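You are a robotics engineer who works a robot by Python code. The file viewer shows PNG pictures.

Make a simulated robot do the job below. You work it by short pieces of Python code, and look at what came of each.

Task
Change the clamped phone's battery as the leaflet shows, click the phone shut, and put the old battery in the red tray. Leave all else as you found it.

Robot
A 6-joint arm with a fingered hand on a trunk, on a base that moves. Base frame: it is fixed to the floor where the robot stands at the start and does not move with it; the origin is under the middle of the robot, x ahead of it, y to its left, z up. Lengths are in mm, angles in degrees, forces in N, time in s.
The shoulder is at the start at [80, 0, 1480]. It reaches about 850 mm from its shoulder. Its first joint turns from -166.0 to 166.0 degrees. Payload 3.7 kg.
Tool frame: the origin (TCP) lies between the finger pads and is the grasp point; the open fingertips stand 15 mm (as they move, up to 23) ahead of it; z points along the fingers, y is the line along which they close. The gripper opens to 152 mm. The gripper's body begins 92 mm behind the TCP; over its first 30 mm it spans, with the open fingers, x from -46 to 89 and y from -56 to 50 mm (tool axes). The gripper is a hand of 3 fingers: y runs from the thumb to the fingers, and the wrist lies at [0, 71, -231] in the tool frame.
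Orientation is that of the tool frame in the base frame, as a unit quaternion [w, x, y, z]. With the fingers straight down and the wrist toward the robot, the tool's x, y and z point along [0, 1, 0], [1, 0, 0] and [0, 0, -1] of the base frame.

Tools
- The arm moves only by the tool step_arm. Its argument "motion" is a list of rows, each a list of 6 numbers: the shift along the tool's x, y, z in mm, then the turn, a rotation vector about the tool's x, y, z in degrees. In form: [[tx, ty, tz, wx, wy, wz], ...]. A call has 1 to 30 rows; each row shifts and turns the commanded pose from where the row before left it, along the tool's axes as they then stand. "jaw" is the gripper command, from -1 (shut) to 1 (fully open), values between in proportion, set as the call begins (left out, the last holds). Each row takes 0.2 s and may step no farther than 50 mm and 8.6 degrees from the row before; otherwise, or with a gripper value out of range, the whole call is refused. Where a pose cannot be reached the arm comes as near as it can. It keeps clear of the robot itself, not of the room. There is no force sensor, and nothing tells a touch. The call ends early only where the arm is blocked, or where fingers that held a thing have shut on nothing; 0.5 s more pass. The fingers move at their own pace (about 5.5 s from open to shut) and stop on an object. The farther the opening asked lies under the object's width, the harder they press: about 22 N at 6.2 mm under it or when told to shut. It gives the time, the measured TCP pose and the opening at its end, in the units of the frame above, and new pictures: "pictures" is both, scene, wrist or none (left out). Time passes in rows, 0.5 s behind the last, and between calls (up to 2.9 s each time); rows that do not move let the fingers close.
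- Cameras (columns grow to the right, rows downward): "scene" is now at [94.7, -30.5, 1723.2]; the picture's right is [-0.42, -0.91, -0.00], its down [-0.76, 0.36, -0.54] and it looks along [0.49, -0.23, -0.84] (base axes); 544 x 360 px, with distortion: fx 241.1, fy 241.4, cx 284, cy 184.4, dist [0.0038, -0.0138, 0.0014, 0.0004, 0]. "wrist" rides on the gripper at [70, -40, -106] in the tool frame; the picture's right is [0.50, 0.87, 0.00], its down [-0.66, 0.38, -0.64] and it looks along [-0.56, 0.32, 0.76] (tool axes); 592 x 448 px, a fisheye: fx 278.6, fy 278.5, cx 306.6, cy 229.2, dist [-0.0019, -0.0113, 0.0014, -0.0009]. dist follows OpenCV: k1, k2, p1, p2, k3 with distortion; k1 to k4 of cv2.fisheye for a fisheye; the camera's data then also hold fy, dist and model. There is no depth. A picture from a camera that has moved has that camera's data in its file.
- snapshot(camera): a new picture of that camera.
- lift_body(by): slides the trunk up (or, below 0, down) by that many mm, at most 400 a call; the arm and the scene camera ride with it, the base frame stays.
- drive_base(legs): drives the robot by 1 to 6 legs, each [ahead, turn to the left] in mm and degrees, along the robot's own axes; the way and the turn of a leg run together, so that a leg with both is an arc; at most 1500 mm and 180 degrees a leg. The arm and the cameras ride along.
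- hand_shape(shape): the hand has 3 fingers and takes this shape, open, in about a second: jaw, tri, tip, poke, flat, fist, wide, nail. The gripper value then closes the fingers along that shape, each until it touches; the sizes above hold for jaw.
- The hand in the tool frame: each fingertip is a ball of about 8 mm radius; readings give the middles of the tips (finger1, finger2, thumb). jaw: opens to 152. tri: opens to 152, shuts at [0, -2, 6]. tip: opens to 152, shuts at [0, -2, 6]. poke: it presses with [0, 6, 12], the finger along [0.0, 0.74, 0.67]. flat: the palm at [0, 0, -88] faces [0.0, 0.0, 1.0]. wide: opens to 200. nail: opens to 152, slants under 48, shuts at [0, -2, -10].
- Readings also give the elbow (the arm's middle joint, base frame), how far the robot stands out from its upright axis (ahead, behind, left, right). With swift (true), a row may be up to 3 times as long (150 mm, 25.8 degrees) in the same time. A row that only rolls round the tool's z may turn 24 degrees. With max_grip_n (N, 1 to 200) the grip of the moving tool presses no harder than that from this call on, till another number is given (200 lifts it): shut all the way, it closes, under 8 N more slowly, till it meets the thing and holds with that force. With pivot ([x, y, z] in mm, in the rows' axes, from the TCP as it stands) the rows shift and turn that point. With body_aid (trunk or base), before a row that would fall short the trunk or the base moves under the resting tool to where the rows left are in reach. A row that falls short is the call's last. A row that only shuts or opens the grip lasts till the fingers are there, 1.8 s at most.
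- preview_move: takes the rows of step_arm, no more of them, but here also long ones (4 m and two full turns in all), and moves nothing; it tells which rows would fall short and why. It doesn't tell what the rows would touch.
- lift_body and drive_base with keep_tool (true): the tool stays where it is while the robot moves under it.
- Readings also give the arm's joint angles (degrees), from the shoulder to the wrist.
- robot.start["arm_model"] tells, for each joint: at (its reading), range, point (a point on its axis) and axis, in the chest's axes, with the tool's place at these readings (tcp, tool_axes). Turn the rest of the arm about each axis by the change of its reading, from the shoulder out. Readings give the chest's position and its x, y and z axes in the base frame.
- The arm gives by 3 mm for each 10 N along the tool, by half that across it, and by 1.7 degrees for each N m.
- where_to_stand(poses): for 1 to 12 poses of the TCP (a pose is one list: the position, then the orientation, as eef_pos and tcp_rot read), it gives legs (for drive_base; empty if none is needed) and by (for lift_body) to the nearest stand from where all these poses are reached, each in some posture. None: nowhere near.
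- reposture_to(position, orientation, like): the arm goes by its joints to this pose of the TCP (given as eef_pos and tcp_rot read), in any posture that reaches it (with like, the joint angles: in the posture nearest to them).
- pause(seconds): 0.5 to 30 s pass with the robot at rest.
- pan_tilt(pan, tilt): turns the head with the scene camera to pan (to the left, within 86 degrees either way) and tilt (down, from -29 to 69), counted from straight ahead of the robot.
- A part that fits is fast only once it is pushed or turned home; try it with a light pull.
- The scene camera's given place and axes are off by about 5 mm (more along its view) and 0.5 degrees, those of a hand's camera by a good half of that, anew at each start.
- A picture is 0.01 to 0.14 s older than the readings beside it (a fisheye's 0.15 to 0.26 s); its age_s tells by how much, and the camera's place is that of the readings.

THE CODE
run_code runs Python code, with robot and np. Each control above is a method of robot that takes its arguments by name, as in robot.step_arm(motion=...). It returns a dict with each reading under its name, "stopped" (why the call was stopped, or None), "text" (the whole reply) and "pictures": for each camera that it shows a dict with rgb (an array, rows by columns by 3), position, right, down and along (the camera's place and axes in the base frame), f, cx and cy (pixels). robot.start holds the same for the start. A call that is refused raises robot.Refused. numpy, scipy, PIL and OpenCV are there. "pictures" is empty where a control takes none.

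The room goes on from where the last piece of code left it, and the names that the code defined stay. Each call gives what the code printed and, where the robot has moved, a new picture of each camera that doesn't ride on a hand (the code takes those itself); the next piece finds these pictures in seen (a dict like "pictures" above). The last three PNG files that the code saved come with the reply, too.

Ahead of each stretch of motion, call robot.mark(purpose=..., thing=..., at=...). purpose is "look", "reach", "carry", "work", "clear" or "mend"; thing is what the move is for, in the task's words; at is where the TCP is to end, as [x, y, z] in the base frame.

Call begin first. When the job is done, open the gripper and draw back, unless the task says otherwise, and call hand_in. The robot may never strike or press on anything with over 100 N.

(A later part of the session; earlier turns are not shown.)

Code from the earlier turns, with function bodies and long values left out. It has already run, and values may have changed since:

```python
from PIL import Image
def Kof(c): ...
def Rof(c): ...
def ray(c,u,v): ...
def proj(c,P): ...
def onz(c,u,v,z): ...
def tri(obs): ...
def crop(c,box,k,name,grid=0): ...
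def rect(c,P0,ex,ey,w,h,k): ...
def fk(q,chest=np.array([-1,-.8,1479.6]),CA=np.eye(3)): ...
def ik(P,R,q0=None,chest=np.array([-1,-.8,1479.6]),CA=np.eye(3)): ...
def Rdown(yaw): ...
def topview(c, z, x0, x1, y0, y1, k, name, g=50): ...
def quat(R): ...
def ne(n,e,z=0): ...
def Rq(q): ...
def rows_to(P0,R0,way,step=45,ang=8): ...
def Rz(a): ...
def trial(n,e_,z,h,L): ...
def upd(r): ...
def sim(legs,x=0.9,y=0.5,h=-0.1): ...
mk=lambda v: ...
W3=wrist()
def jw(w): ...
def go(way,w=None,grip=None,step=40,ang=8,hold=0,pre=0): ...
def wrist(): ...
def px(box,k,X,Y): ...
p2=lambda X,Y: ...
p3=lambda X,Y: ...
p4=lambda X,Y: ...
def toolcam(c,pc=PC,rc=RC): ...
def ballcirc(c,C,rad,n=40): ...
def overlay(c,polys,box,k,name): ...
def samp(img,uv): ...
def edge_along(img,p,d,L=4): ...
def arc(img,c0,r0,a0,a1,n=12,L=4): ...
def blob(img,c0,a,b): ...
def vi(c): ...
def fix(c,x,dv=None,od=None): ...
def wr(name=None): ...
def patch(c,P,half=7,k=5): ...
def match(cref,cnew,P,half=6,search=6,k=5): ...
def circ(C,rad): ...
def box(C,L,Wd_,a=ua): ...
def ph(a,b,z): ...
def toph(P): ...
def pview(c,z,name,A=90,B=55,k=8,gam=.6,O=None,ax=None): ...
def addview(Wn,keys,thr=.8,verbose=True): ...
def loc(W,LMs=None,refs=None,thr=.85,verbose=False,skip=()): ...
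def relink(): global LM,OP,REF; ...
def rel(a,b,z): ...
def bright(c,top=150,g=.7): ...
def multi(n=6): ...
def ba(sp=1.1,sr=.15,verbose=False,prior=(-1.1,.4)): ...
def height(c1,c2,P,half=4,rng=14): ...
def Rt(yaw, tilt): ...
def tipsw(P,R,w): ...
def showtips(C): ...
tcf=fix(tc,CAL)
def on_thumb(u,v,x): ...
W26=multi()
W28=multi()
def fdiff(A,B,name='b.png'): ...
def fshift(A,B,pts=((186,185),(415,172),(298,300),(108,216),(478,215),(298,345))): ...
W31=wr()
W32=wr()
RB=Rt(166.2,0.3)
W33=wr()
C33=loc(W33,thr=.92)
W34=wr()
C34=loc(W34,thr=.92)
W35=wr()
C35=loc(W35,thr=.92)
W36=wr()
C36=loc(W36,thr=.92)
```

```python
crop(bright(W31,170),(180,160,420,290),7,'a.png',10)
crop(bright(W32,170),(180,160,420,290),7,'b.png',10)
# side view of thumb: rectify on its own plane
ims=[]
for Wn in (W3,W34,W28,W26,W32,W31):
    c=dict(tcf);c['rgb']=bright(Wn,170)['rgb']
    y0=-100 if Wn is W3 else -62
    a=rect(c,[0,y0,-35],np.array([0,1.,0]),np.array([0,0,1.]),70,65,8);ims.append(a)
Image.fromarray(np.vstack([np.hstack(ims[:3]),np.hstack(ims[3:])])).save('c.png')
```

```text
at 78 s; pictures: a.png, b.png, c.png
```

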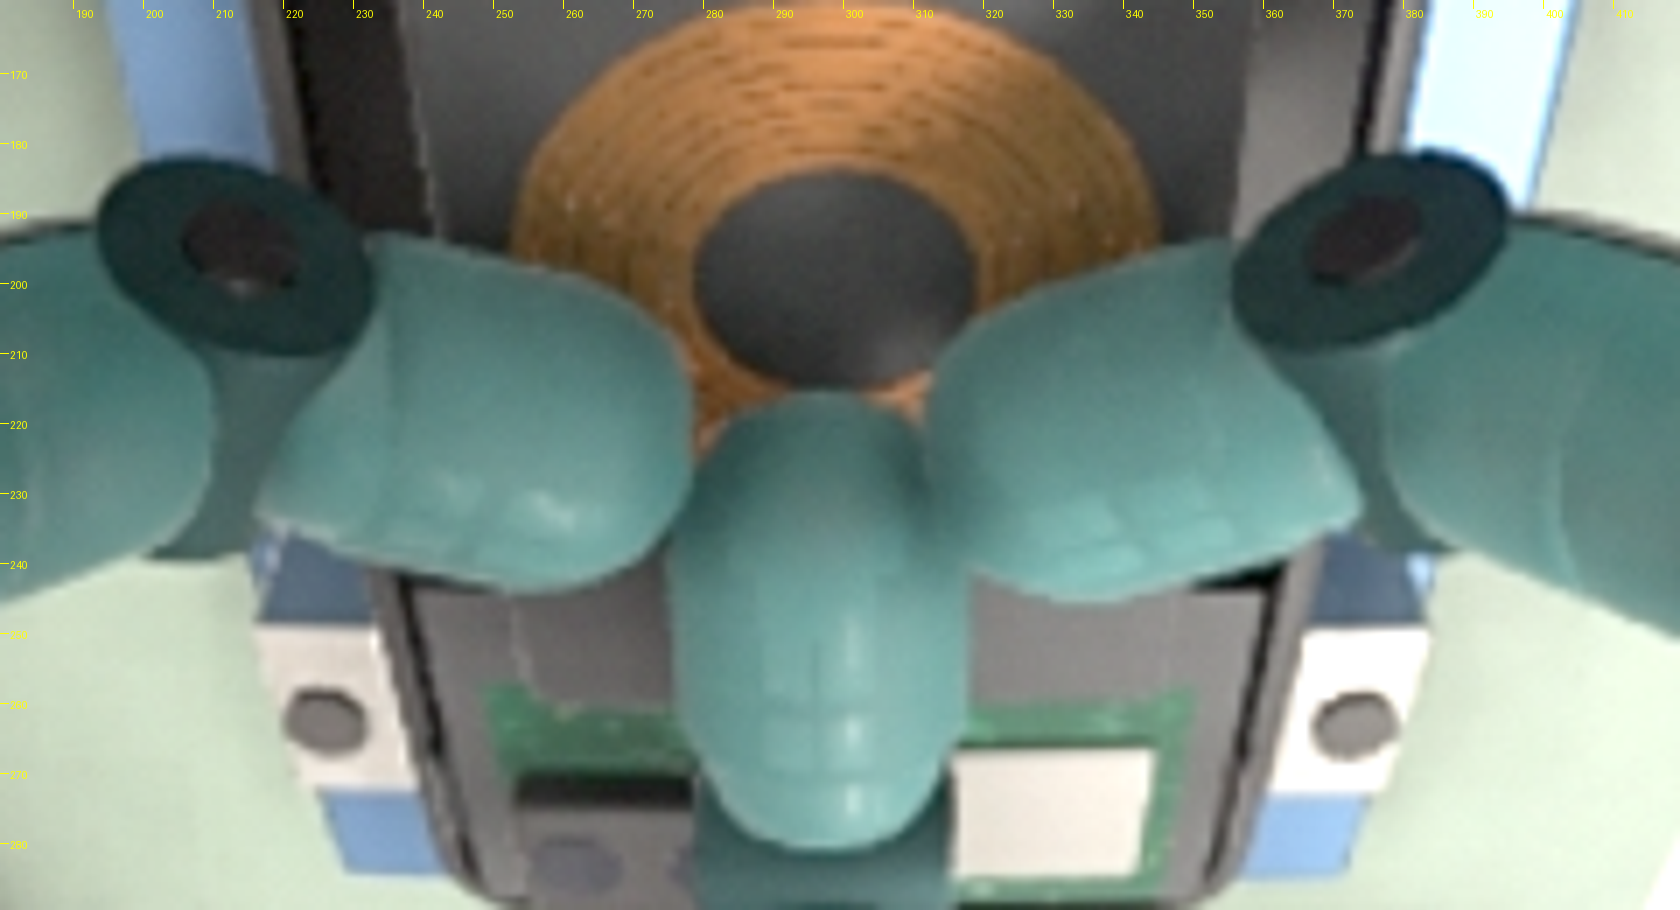

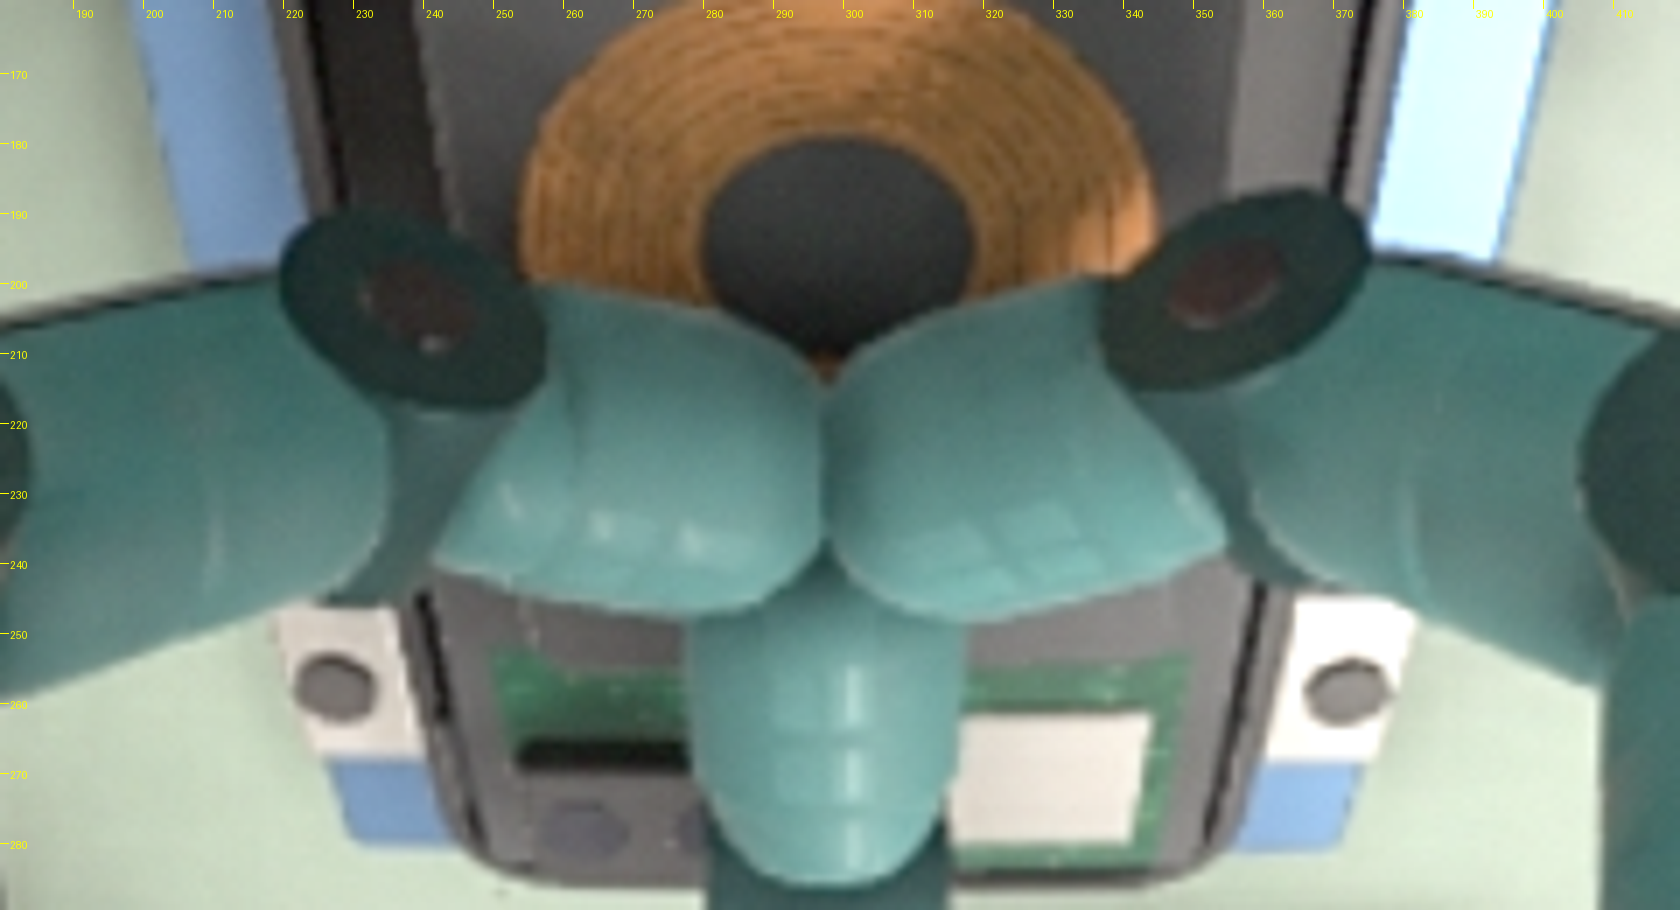

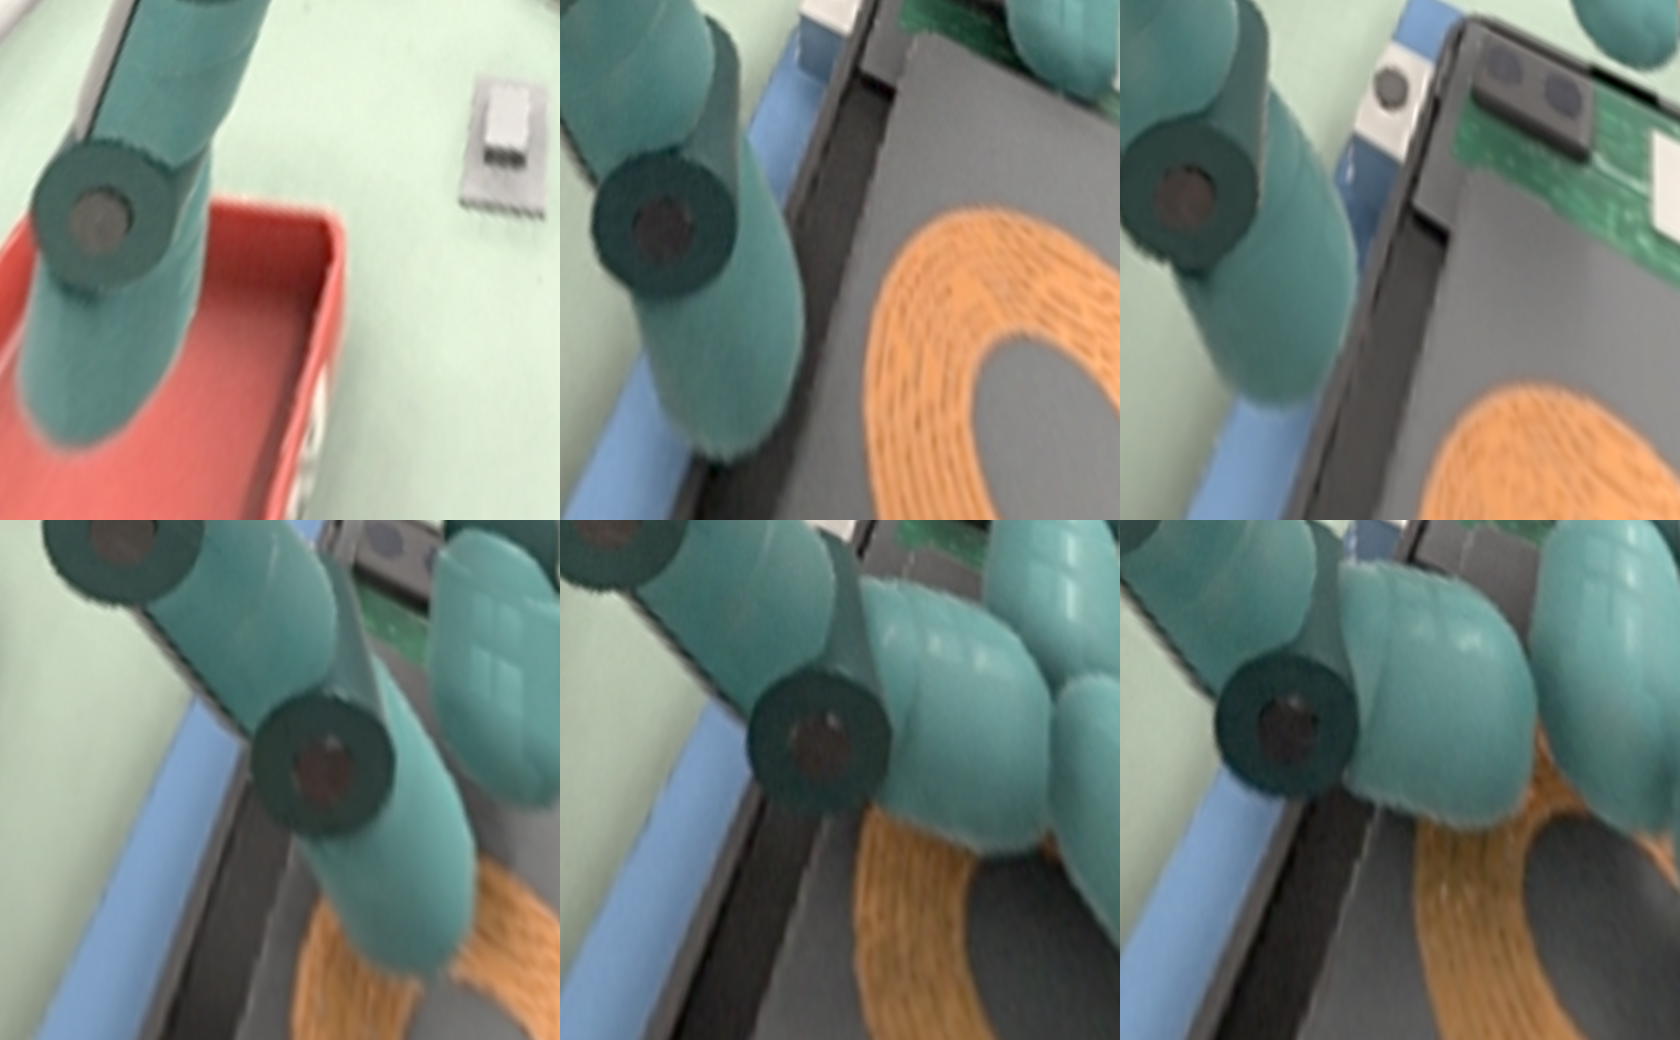

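```python
robot.mark(purpose='mend',thing="firm grip on the coil plate, clear of the rim",at=list(map(float,rel(0,0,-2.1))))
go([(rel(0,-.3,-2.1),RB,1.5)],w=63,pre=2,hold=2)
W37=wr();C37=loc(W37,thr=.92);showtips(C37);pview(C37,889.2,'a.png',gam=.5)
if C37['P'][2]<897.9:
    go([],w=0,hold=2)
    W38=wr();C38=loc(W38,thr=.92);showtips(C38);pview(C38,889.2,'b.png',gam=.5)
    upd(robot.pause(seconds=1.5))
    W39=wr();C39=loc(W39,thr=.92);showtips(C39);pview(C39,889.2,'c.png',gam=.5)
```

```text
t 79.8 P [ 618.7 -188.9  898.3] yaw 166.0 tilt [-0.4  0.3] w 63.1 q [19.3, -7.1, 0.0, 123.8, -30.2, -89.8, -134.8] chest [320.0, -393.2, 1387.2] stop None
   err [-0.5  2.8  2.2] [ 0.   0.3 -0.2] tips [[34.0, 19.9, 5.5], [-35.0, 20.1, 5.7], [0.5, -38.6, 6.4]]
    ["joints allow a turn about the tool's z of: [40.0, -30.0]"]
   cam-derived TCP [ 620.1 -189.9  899.1] yaw 166.20 tilt [-0.3  0.3]
   loc n 8 dv [-0.06 -1.16 -1.68 -0.12  0.1  -0.16] res 0.65 TCP(ph) [ -9.29   0.54 897.33] yaw 166.04 tilt(a,b) [-0.29 -0.37] true-cmd [-0.23  0.89  1.24]
   tips(ph) [array([ 10.8, -33.4, 891.9]), array([-49.7,  -0.1, 891.8]), array([  9.8,  34. , 890.6])]
t 81.0 P [ 619.2 -190.9  900.1] yaw 166.0 tilt [-0.4  0.3] w 53.0 q [19.3, -7.0, 0.0, 124.0, -30.1, -90.0, -134.9] chest [319.8, -393.0, 1387.2] stop None
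   err [-0.   0.8  4. ] [ 0.   0.3 -0.2] tips [[31.3, 18.6, 6.4], [-30.5, 18.1, 5.6], [0.1, -32.3, 6.6]]
    ["joints allow a turn about the tool's z of: [40.0, -30.0]"]
   cam-derived TCP [ 620.1 -189.7  898.2] yaw 166.07 tilt [-0.4  0.4]
   loc n 8 dv [-0.22 -0.64 -0.03 -0.14  0.06 -0.02] res 0.63 TCP(ph) [ -9.97   0.43 897.96] yaw 166.05 tilt(a,b) [-0.35 -0.36] true-cmd [-0.9   0.78  1.87]
   tips(ph) [array([  8.4, -31. , 891.6]), array([-45.4,  -0.7, 892.6]), array([  5.7,  28.6, 891.1])]
t 82.5 P [ 619.1 -190.8  900.1] yaw 166.0 tilt [-0.4  0.3] w 53.0 q [19.3, -7.0, 0.0, 124.0, -30.1, -90.0, -134.9] chest [319.8, -392.9, 1387.1] stop None
   cam-derived TCP [ 620.1 -189.6  898.2] yaw 166.07 tilt [-0.4  0.4]
   loc n 8 dv [-0.04 -0.8   0.07 -0.12  0.09 -0.  ] res 0.66 TCP(ph) [ -9.92   0.52 898.11] yaw 166.06 tilt(a,b) [-0.38 -0.38] true-cmd [-0.86  0.88  2.02]
   tips(ph) [array([  8.4, -30.9, 891.8]), array([-45.4,  -0.6, 892.7]), array([  5.8,  28.7, 891.2])]
at 83 s; pictures: scene, a.png, b.png, c.png
```

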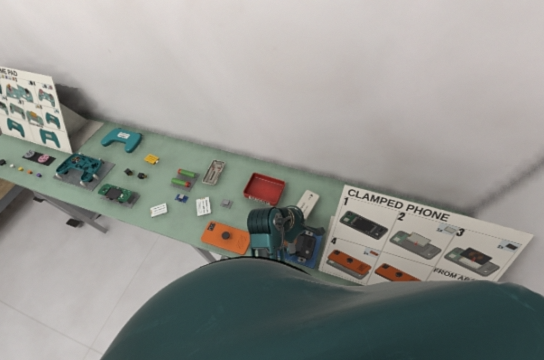

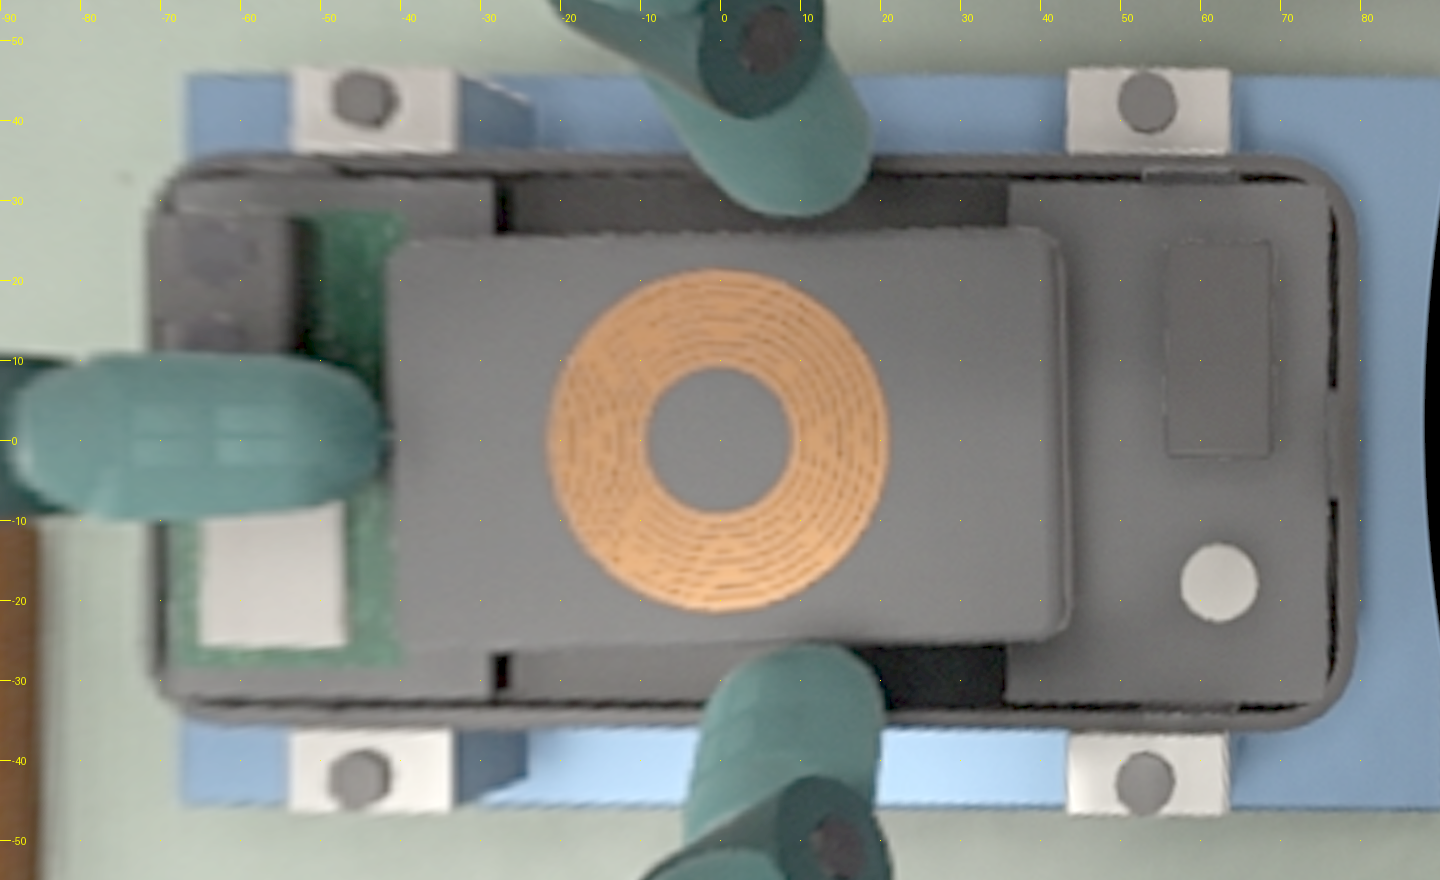

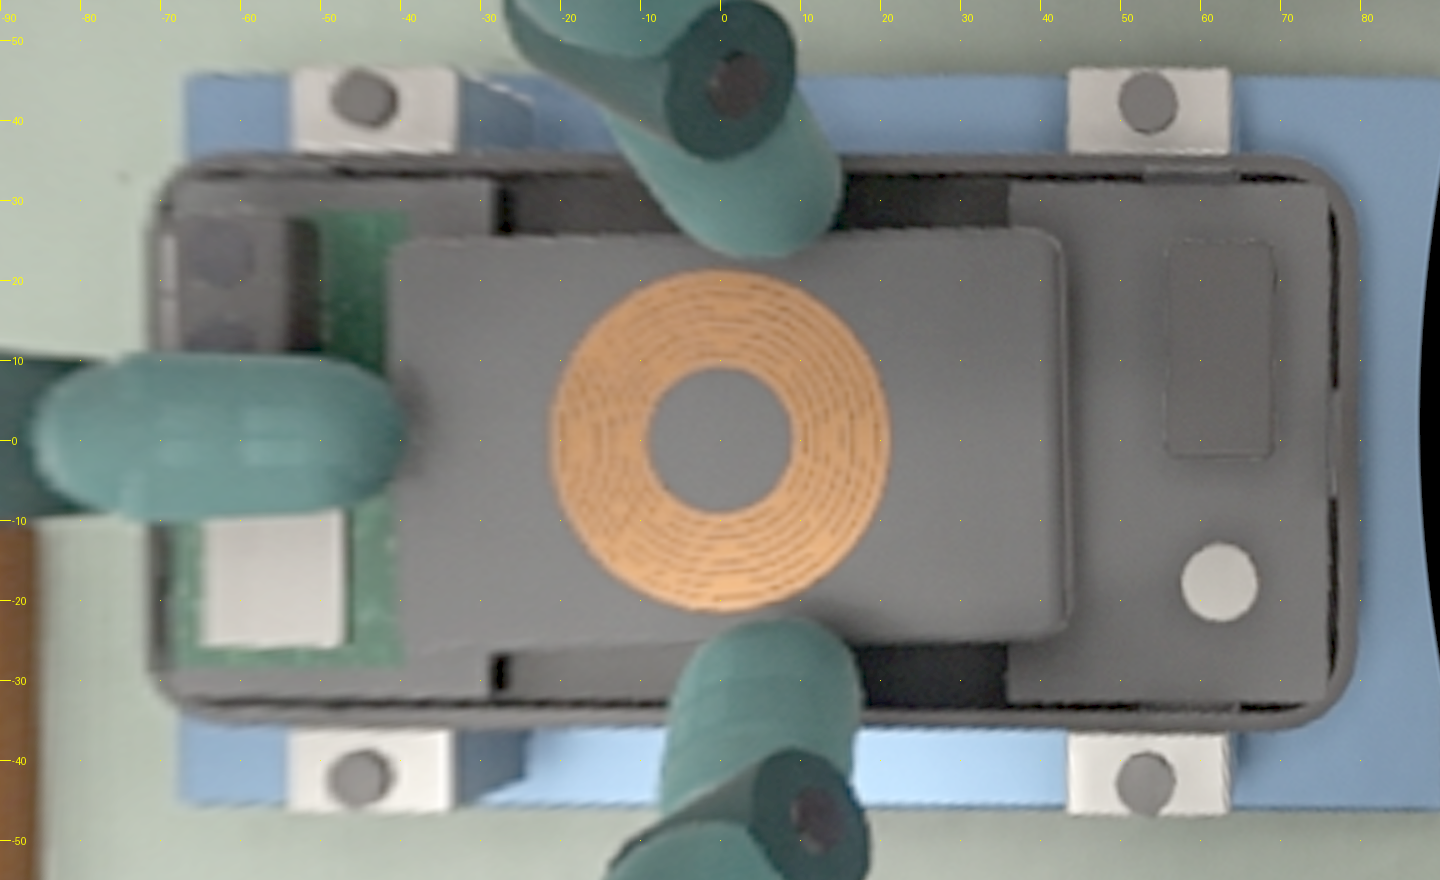

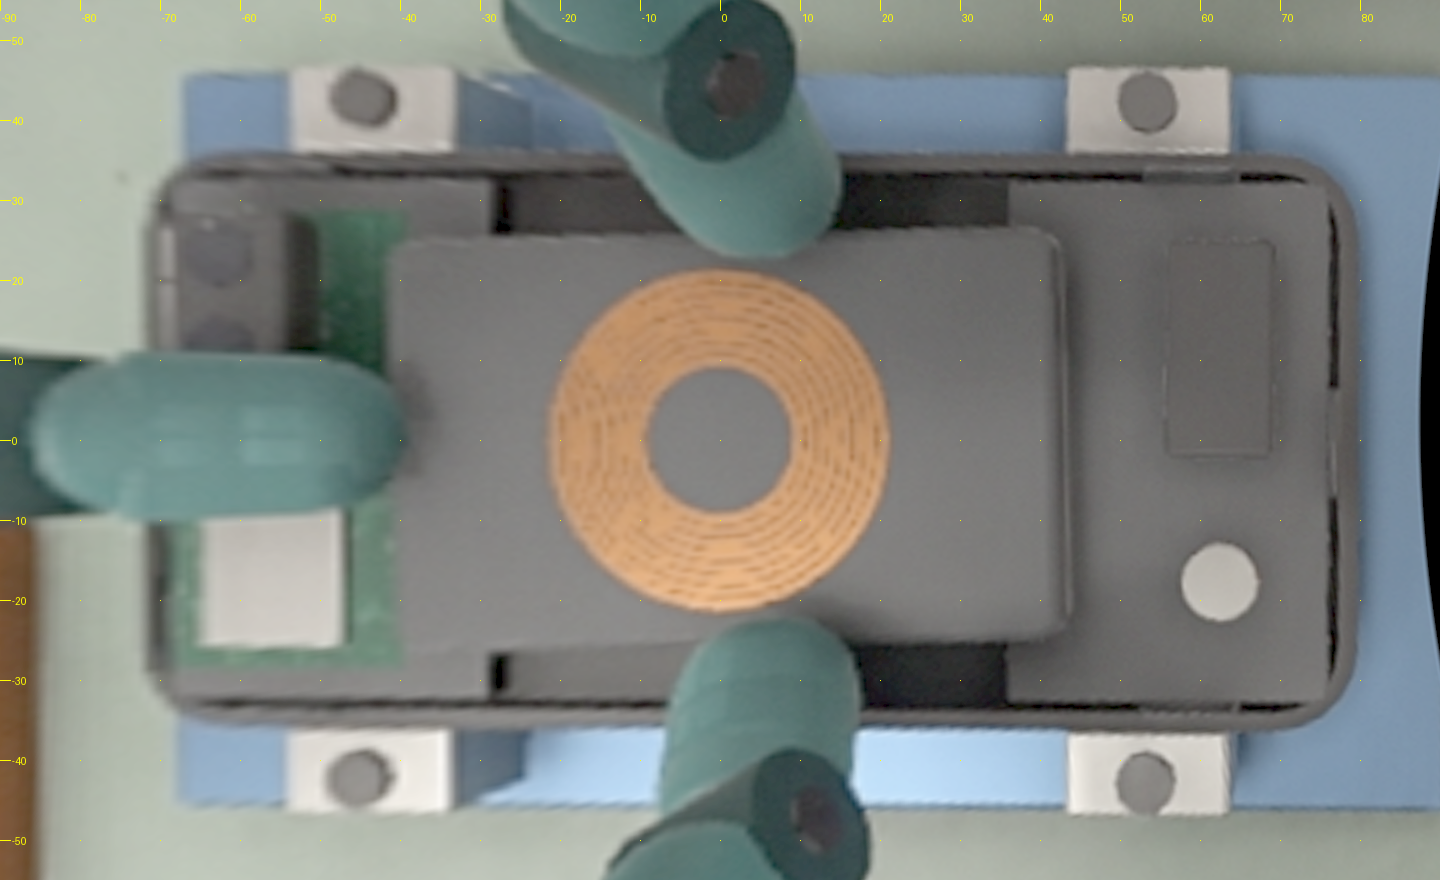

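```python
RB=Rt(166.2,8)
robot.mark(purpose='mend',thing="nail tips into the wells beside the coil plate",at=list(map(float,ph(-17,0,889))))
go([(rel(-8,0,22),RB,8)],w=70,pre=1)
r=upd(robot.hand_shape(shape='nail'))
go([],w=61,grip=200,hold=2)
go([(rel(0,-.7,-18),RB,6)],pre=3,hold=2)
W40=wr('b.png');C40=loc(W40,thr=.92);showtips(C40);pview(C40,889.2,'a.png',gam=.5)
```

```text
t 84.6 P [ 616.1 -180.5  919.4] yaw 166.3 tilt [-2.3  7.5] w 71.5 q [24.2, -6.7, 0.0, 129.0, -21.6, -92.2, -136.8] chest [319.9, -392.3, 1386.2] stop None
   err [-1.1  3.5  1.3] [-0.2  0.1 -0.1] tips [[37.9, 21.7, 6.2], [-37.9, 21.7, 6.2], [0.4, -44.1, 6.6]]
    ["joints allow a turn about the tool's z of: [30.0, -30.0]"]
t 85.5 P [ 615.7 -180.6  919.4] yaw 166.3 tilt [-2.3  7.5] w 142.3 q [24.1, -6.8, 0.0, 129.0, -21.7, -92.3, -136.8] chest [319.7, -392.5, 1386.2] stop None
t 88.1 P [ 615.7 -180.6  919.4] yaw 166.3 tilt [-2.3  7.5] w 59.4 q [24.1, -6.8, 0.0, 129.0, -21.7, -92.3, -136.8] chest [319.8, -392.5, 1386.2] stop None
   err [-1.5  3.4  1.3] [-0.2  0.1 -0.1] tips [[31.7, 18.2, -1.8], [-31.8, 17.1, -2.0], [-0.8, -38.1, -1.0]]
    ["joints allow a turn about the tool's z of: [30.0, -30.0]"]
t 90.0 P [ 615.8 -182.9  900.9] yaw 166.3 tilt [-2.4  7.5] w 59.4 q [24.3, -8.1, 0.0, 126.1, -21.6, -88.3, -135.4] chest [319.8, -392.5, 1386.2] stop None
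   err [-0.7  1.2  0.8] [-0.1  0.2 -0.1] tips [[33.9, 19.6, -2.5], [-33.4, 18.7, -1.4], [-0.8, -38.1, -1.0]]
    ["joints allow a turn about the tool's z of: [40.0, -30.0]"]
   cam-derived TCP [ 617.4 -182.4  901. ] yaw 166.53 tilt [-2.6  7.4]
   loc n 7 dv [-0.85 -1.05 -1.19 -0.06  0.11 -0.15] res 0.5 TCP(ph) [-17.71  -0.76 899.75] yaw 166.38 tilt(a,b) [-7.84 -0.68] true-cmd [-0.65  0.29 -0.34]
   tips(ph) [array([  2.7, -34.3, 899.9]), array([-55.4,  -1. , 906.4]), array([ -0.1,  33. , 897.9])]
at 90 s; pictures: scene, b.png, a.png
```

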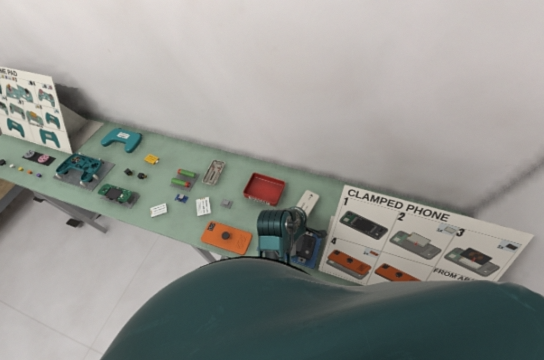

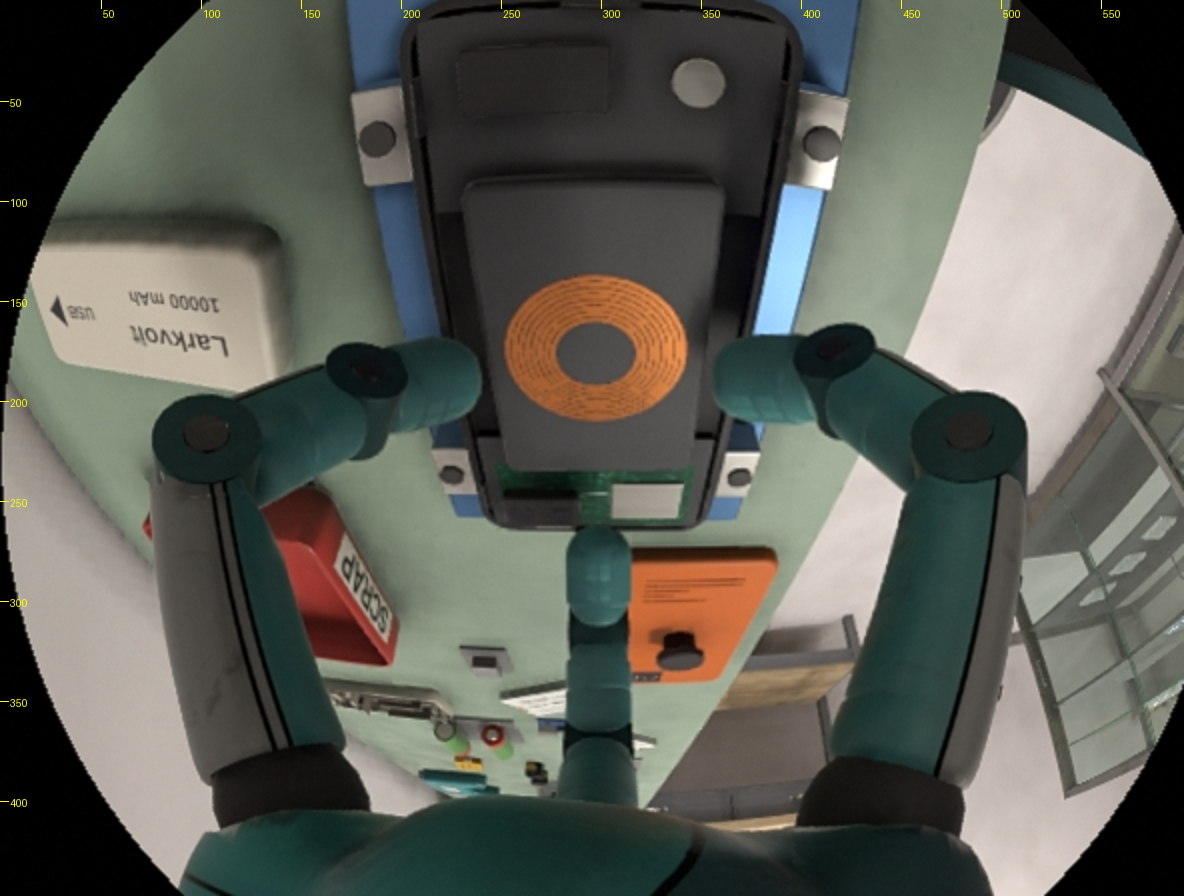

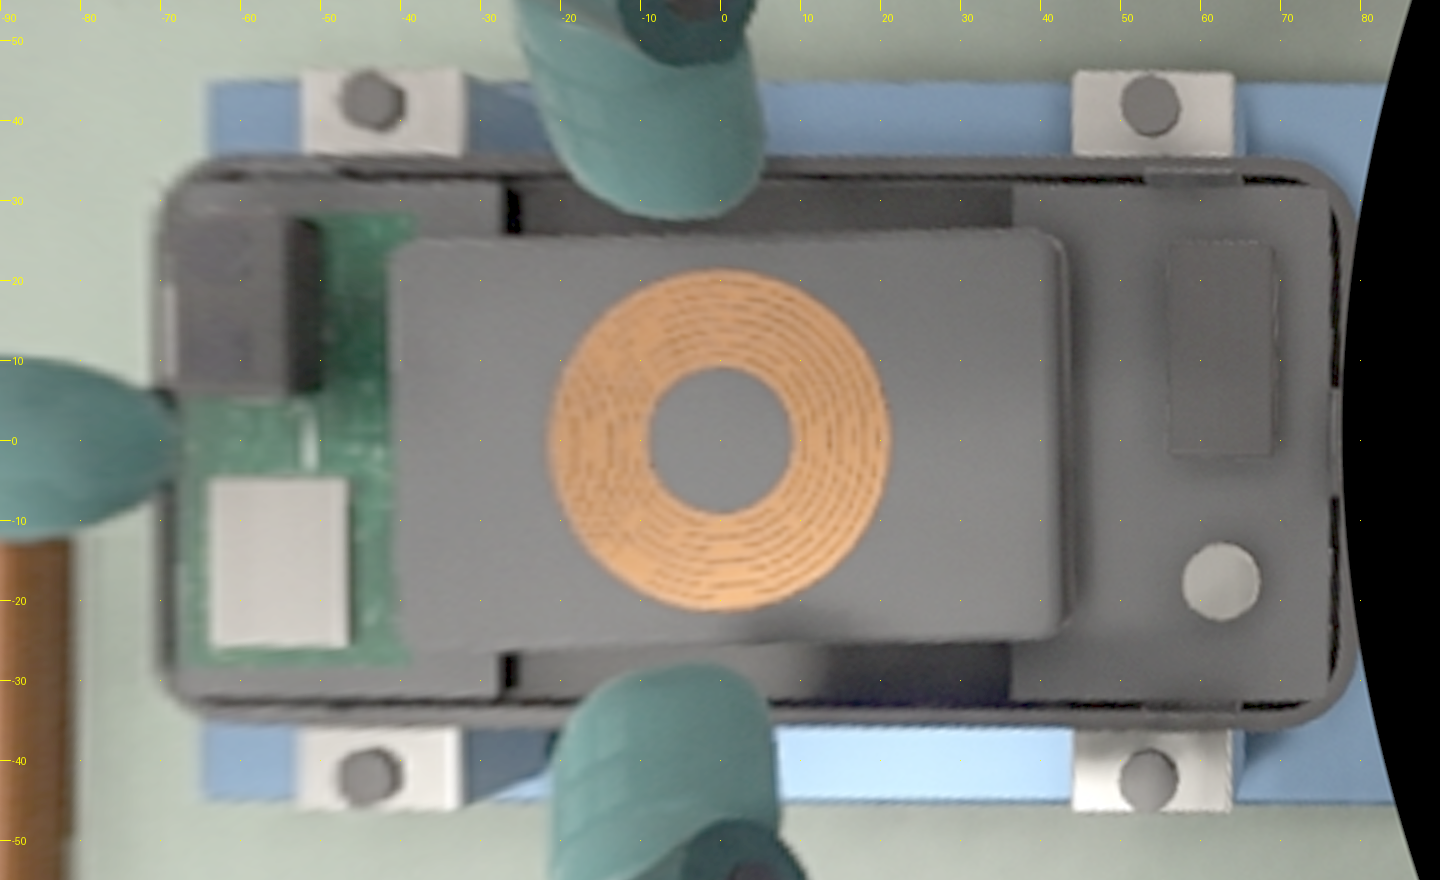

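```python
go([(rel(0,0,-13),RB,2.6)],hold=2)
W41=wr('b.png');C41=loc(W41,thr=.92);showtips(C41);pview(C41,889.2,'a.png',gam=.5)
fshift(W40,W41,((184,185),(418,174),(298,300),(103,216),(484,215),(298,345)))
```

```text
t 91.7 P [ 615.8 -182.3  891.8] yaw 166.3 tilt [-2.1  7.5] w 59.8 q [24.1, -8.8, 0.0, 124.3, -21.9, -85.8, -134.4] chest [319.1, -392.0, 1386.5] stop None
   err [-0.7  1.8  4.7] [-0.2 -0.1 -0.1] tips [[33.9, 19.6, -2.5], [-33.4, 18.7, -1.4], [-0.2, -37.1, -1.6]]
    ["joints allow a turn about the tool's z of: [40.0, -30.0]"]
   cam-derived TCP [ 616.8 -182.5  891.1] yaw 166.55 tilt [-2.2  7.3]
   loc n 6 dv [-0.14 -0.72 -1.34 -0.02  0.13 -0.22] res 0.55 TCP(ph) [-17.93  -0.5  889.77] yaw 166.32 tilt(a,b) [-7.65 -0.35] true-cmd [-0.87  0.55  2.68]
   tips(ph) [array([  2.4, -34. , 889.8]), array([-55.7,  -0.7, 896.3]), array([ -0.1,  32.1, 888.8])]
[(3.125, 3.5, 0.58), (0.125, -0.25, 0.95), (0.0, 0.0, 0.99), (-2.0, 0.125, 0.75), (-0.25, -0.125, 0.89), (-0.125, 0.0, 0.96)]
at 92 s; pictures: scene, b.png, a.png
```

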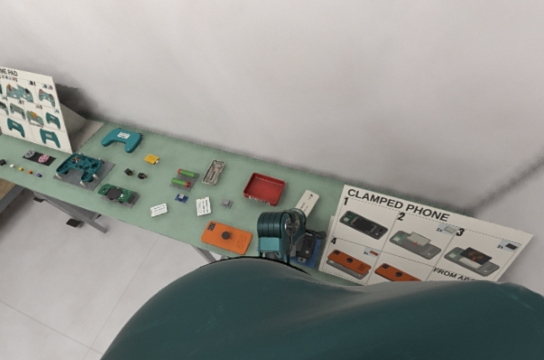

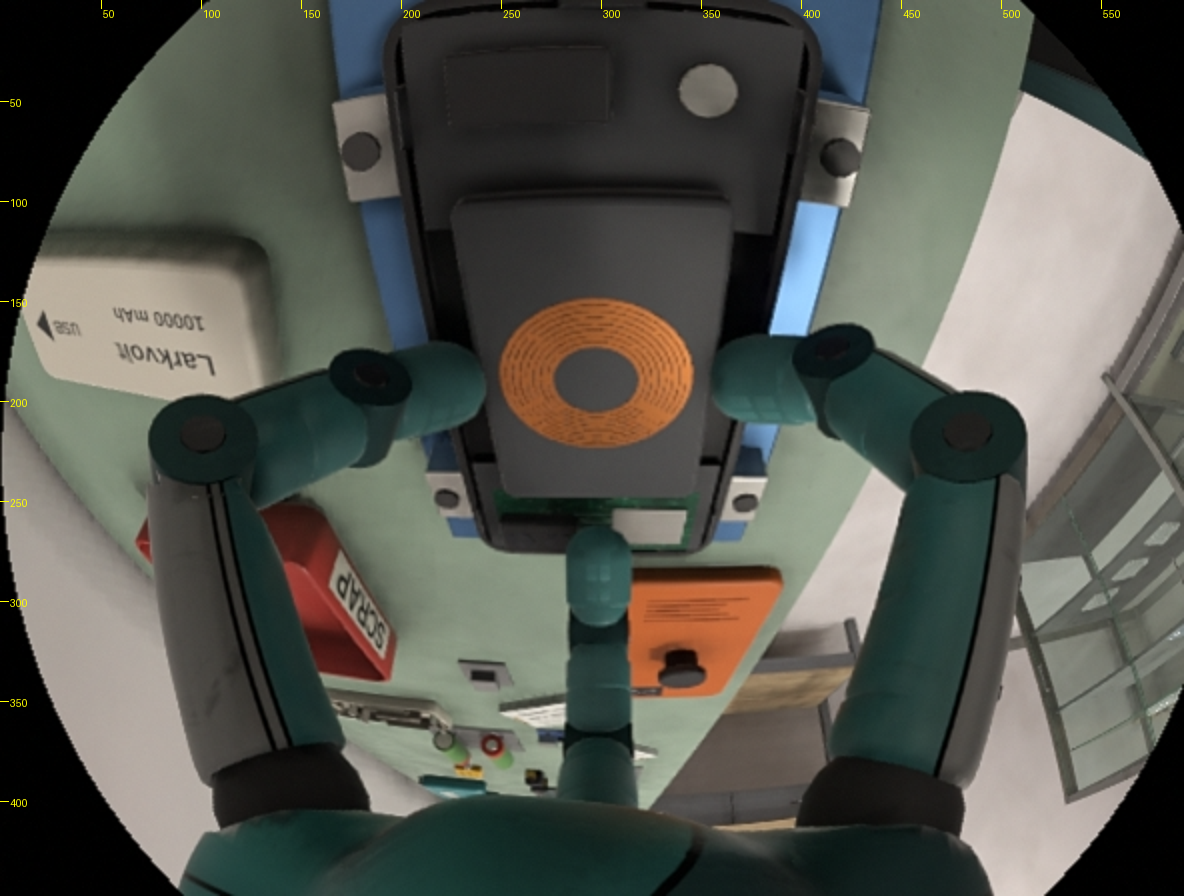

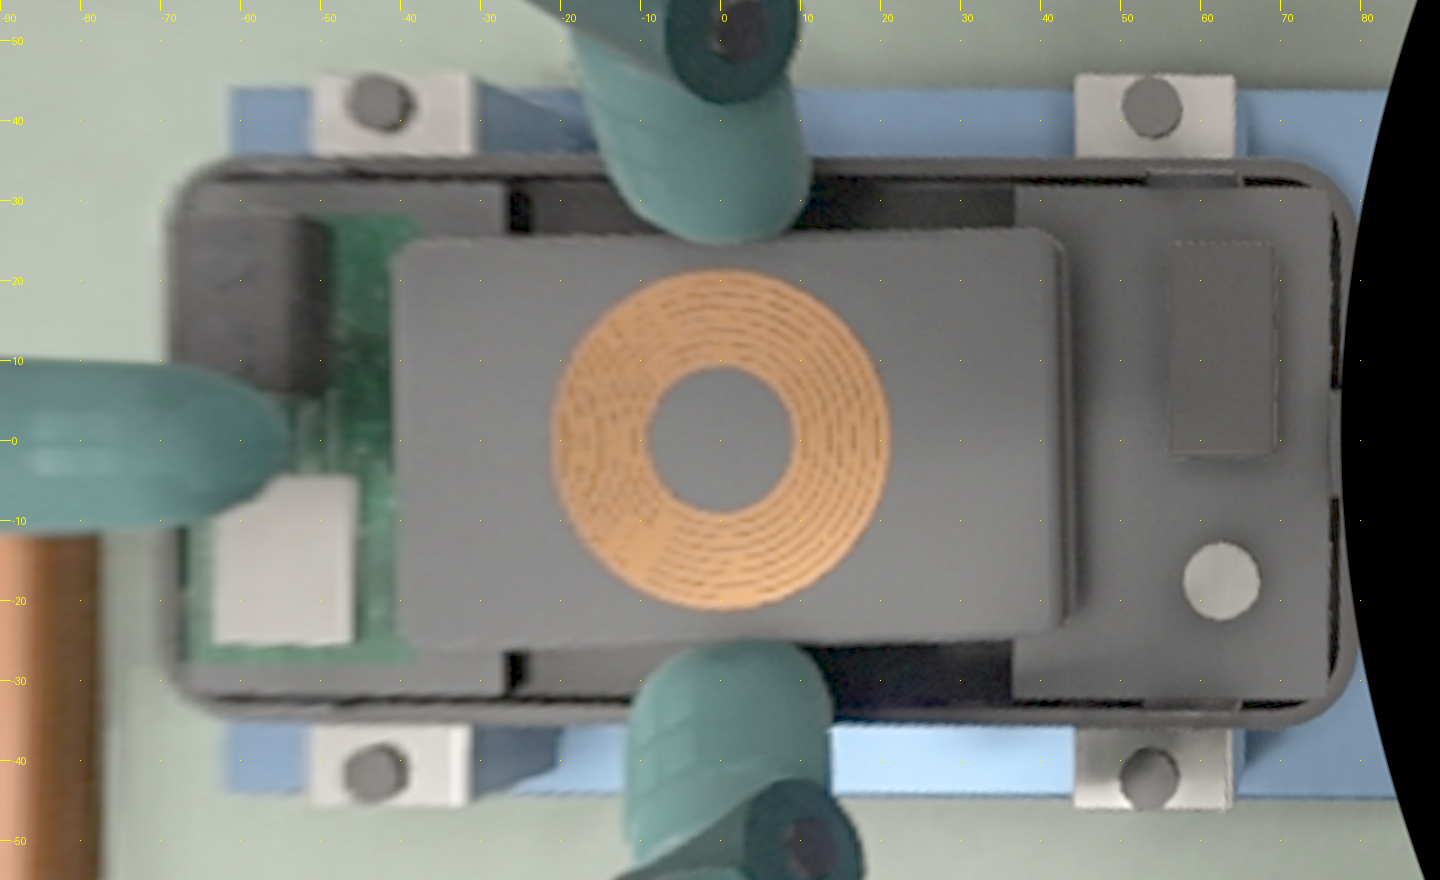

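```python
go([(rel(0,0,-2.2),RB,1.1)],hold=1)
W42=wr();C42=loc(W42,thr=.92);showtips(C42);pview(C42,889.2,'a.png',gam=.5)
r=go([],w=0,grip=14,hold=2)
W43=wr('c.png');C43=loc(W43,thr=.92);showtips(C43);pview(C43,889.2,'b.png',gam=.5)
```

```text
t 92.6 P [ 616.  -182.4  891.4] yaw 166.4 tilt [-2.   7.4] w 59.7 q [24.0, -8.8, 0.0, 124.1, -22.0, -85.6, -134.2] chest [317.9, -393.1, 1386.9] stop None
   err [-0.5  1.7  6.5] [-0.2 -0.2 -0.1] tips [[33.9, 19.6, -2.5], [-33.4, 18.7, -1.4], [-0.2, -37.1, -1.6]]
    ["joints allow a turn about the tool's z of: [40.0, -30.0]"]
   cam-derived TCP [ 616.3 -184.3  890.7] yaw 166.53 tilt [-2.1  7.3]
   loc n 6 dv [ 0.59  0.98 -0.75 -0.04  0.09 -0.16] res 0.63 TCP(ph) [-17.79  -0.37 889.91] yaw 166.36 tilt(a,b) [-7.62 -0.25] true-cmd [-0.72  0.68  5.02]
   tips(ph) [array([  2.6, -33.9, 889.8]), array([-55.5,  -0.6, 896.4]), array([ -0. ,  32.2, 889. ])]
t 95.3 P [ 615.5 -181.2  887.3] yaw 166.4 tilt [-2.6  7.6] w 38.4 q [24.3, -8.8, 0.0, 123.6, -21.7, -85.4, -134.2] chest [319.5, -393.2, 1386.4] stop None
   err [-1.   2.9  2.4] [-0.1  0.4 -0. ] tips [[32.2, 18.1, -4.1], [-1.1, 0.8, -14.7], [-0.7, -35.5, -6.2]]
    ["joints allow a turn about the tool's z of: [40.0, -30.0]"]
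   cam-derived TCP [ 616.6 -183.5  886.4] yaw 166.46 tilt [-2.6  7.4]
   loc n 6 dv [ 0.58  0.21 -0.17  0.01  0.18 -0.23] res 0.77 TCP(ph) [-17.75  -0.08 886.3 ] yaw 166.22 tilt(a,b) [-7.86 -0.74] true-cmd [-0.69  0.97  1.41]
   tips(ph) [array([  2. , -31.5, 888.1]), array([-17.1,  -0.1, 901.1]), array([ -0.5,  31.4, 889.8])]
at 95 s; pictures: scene, a.png, c.png, b.png
```

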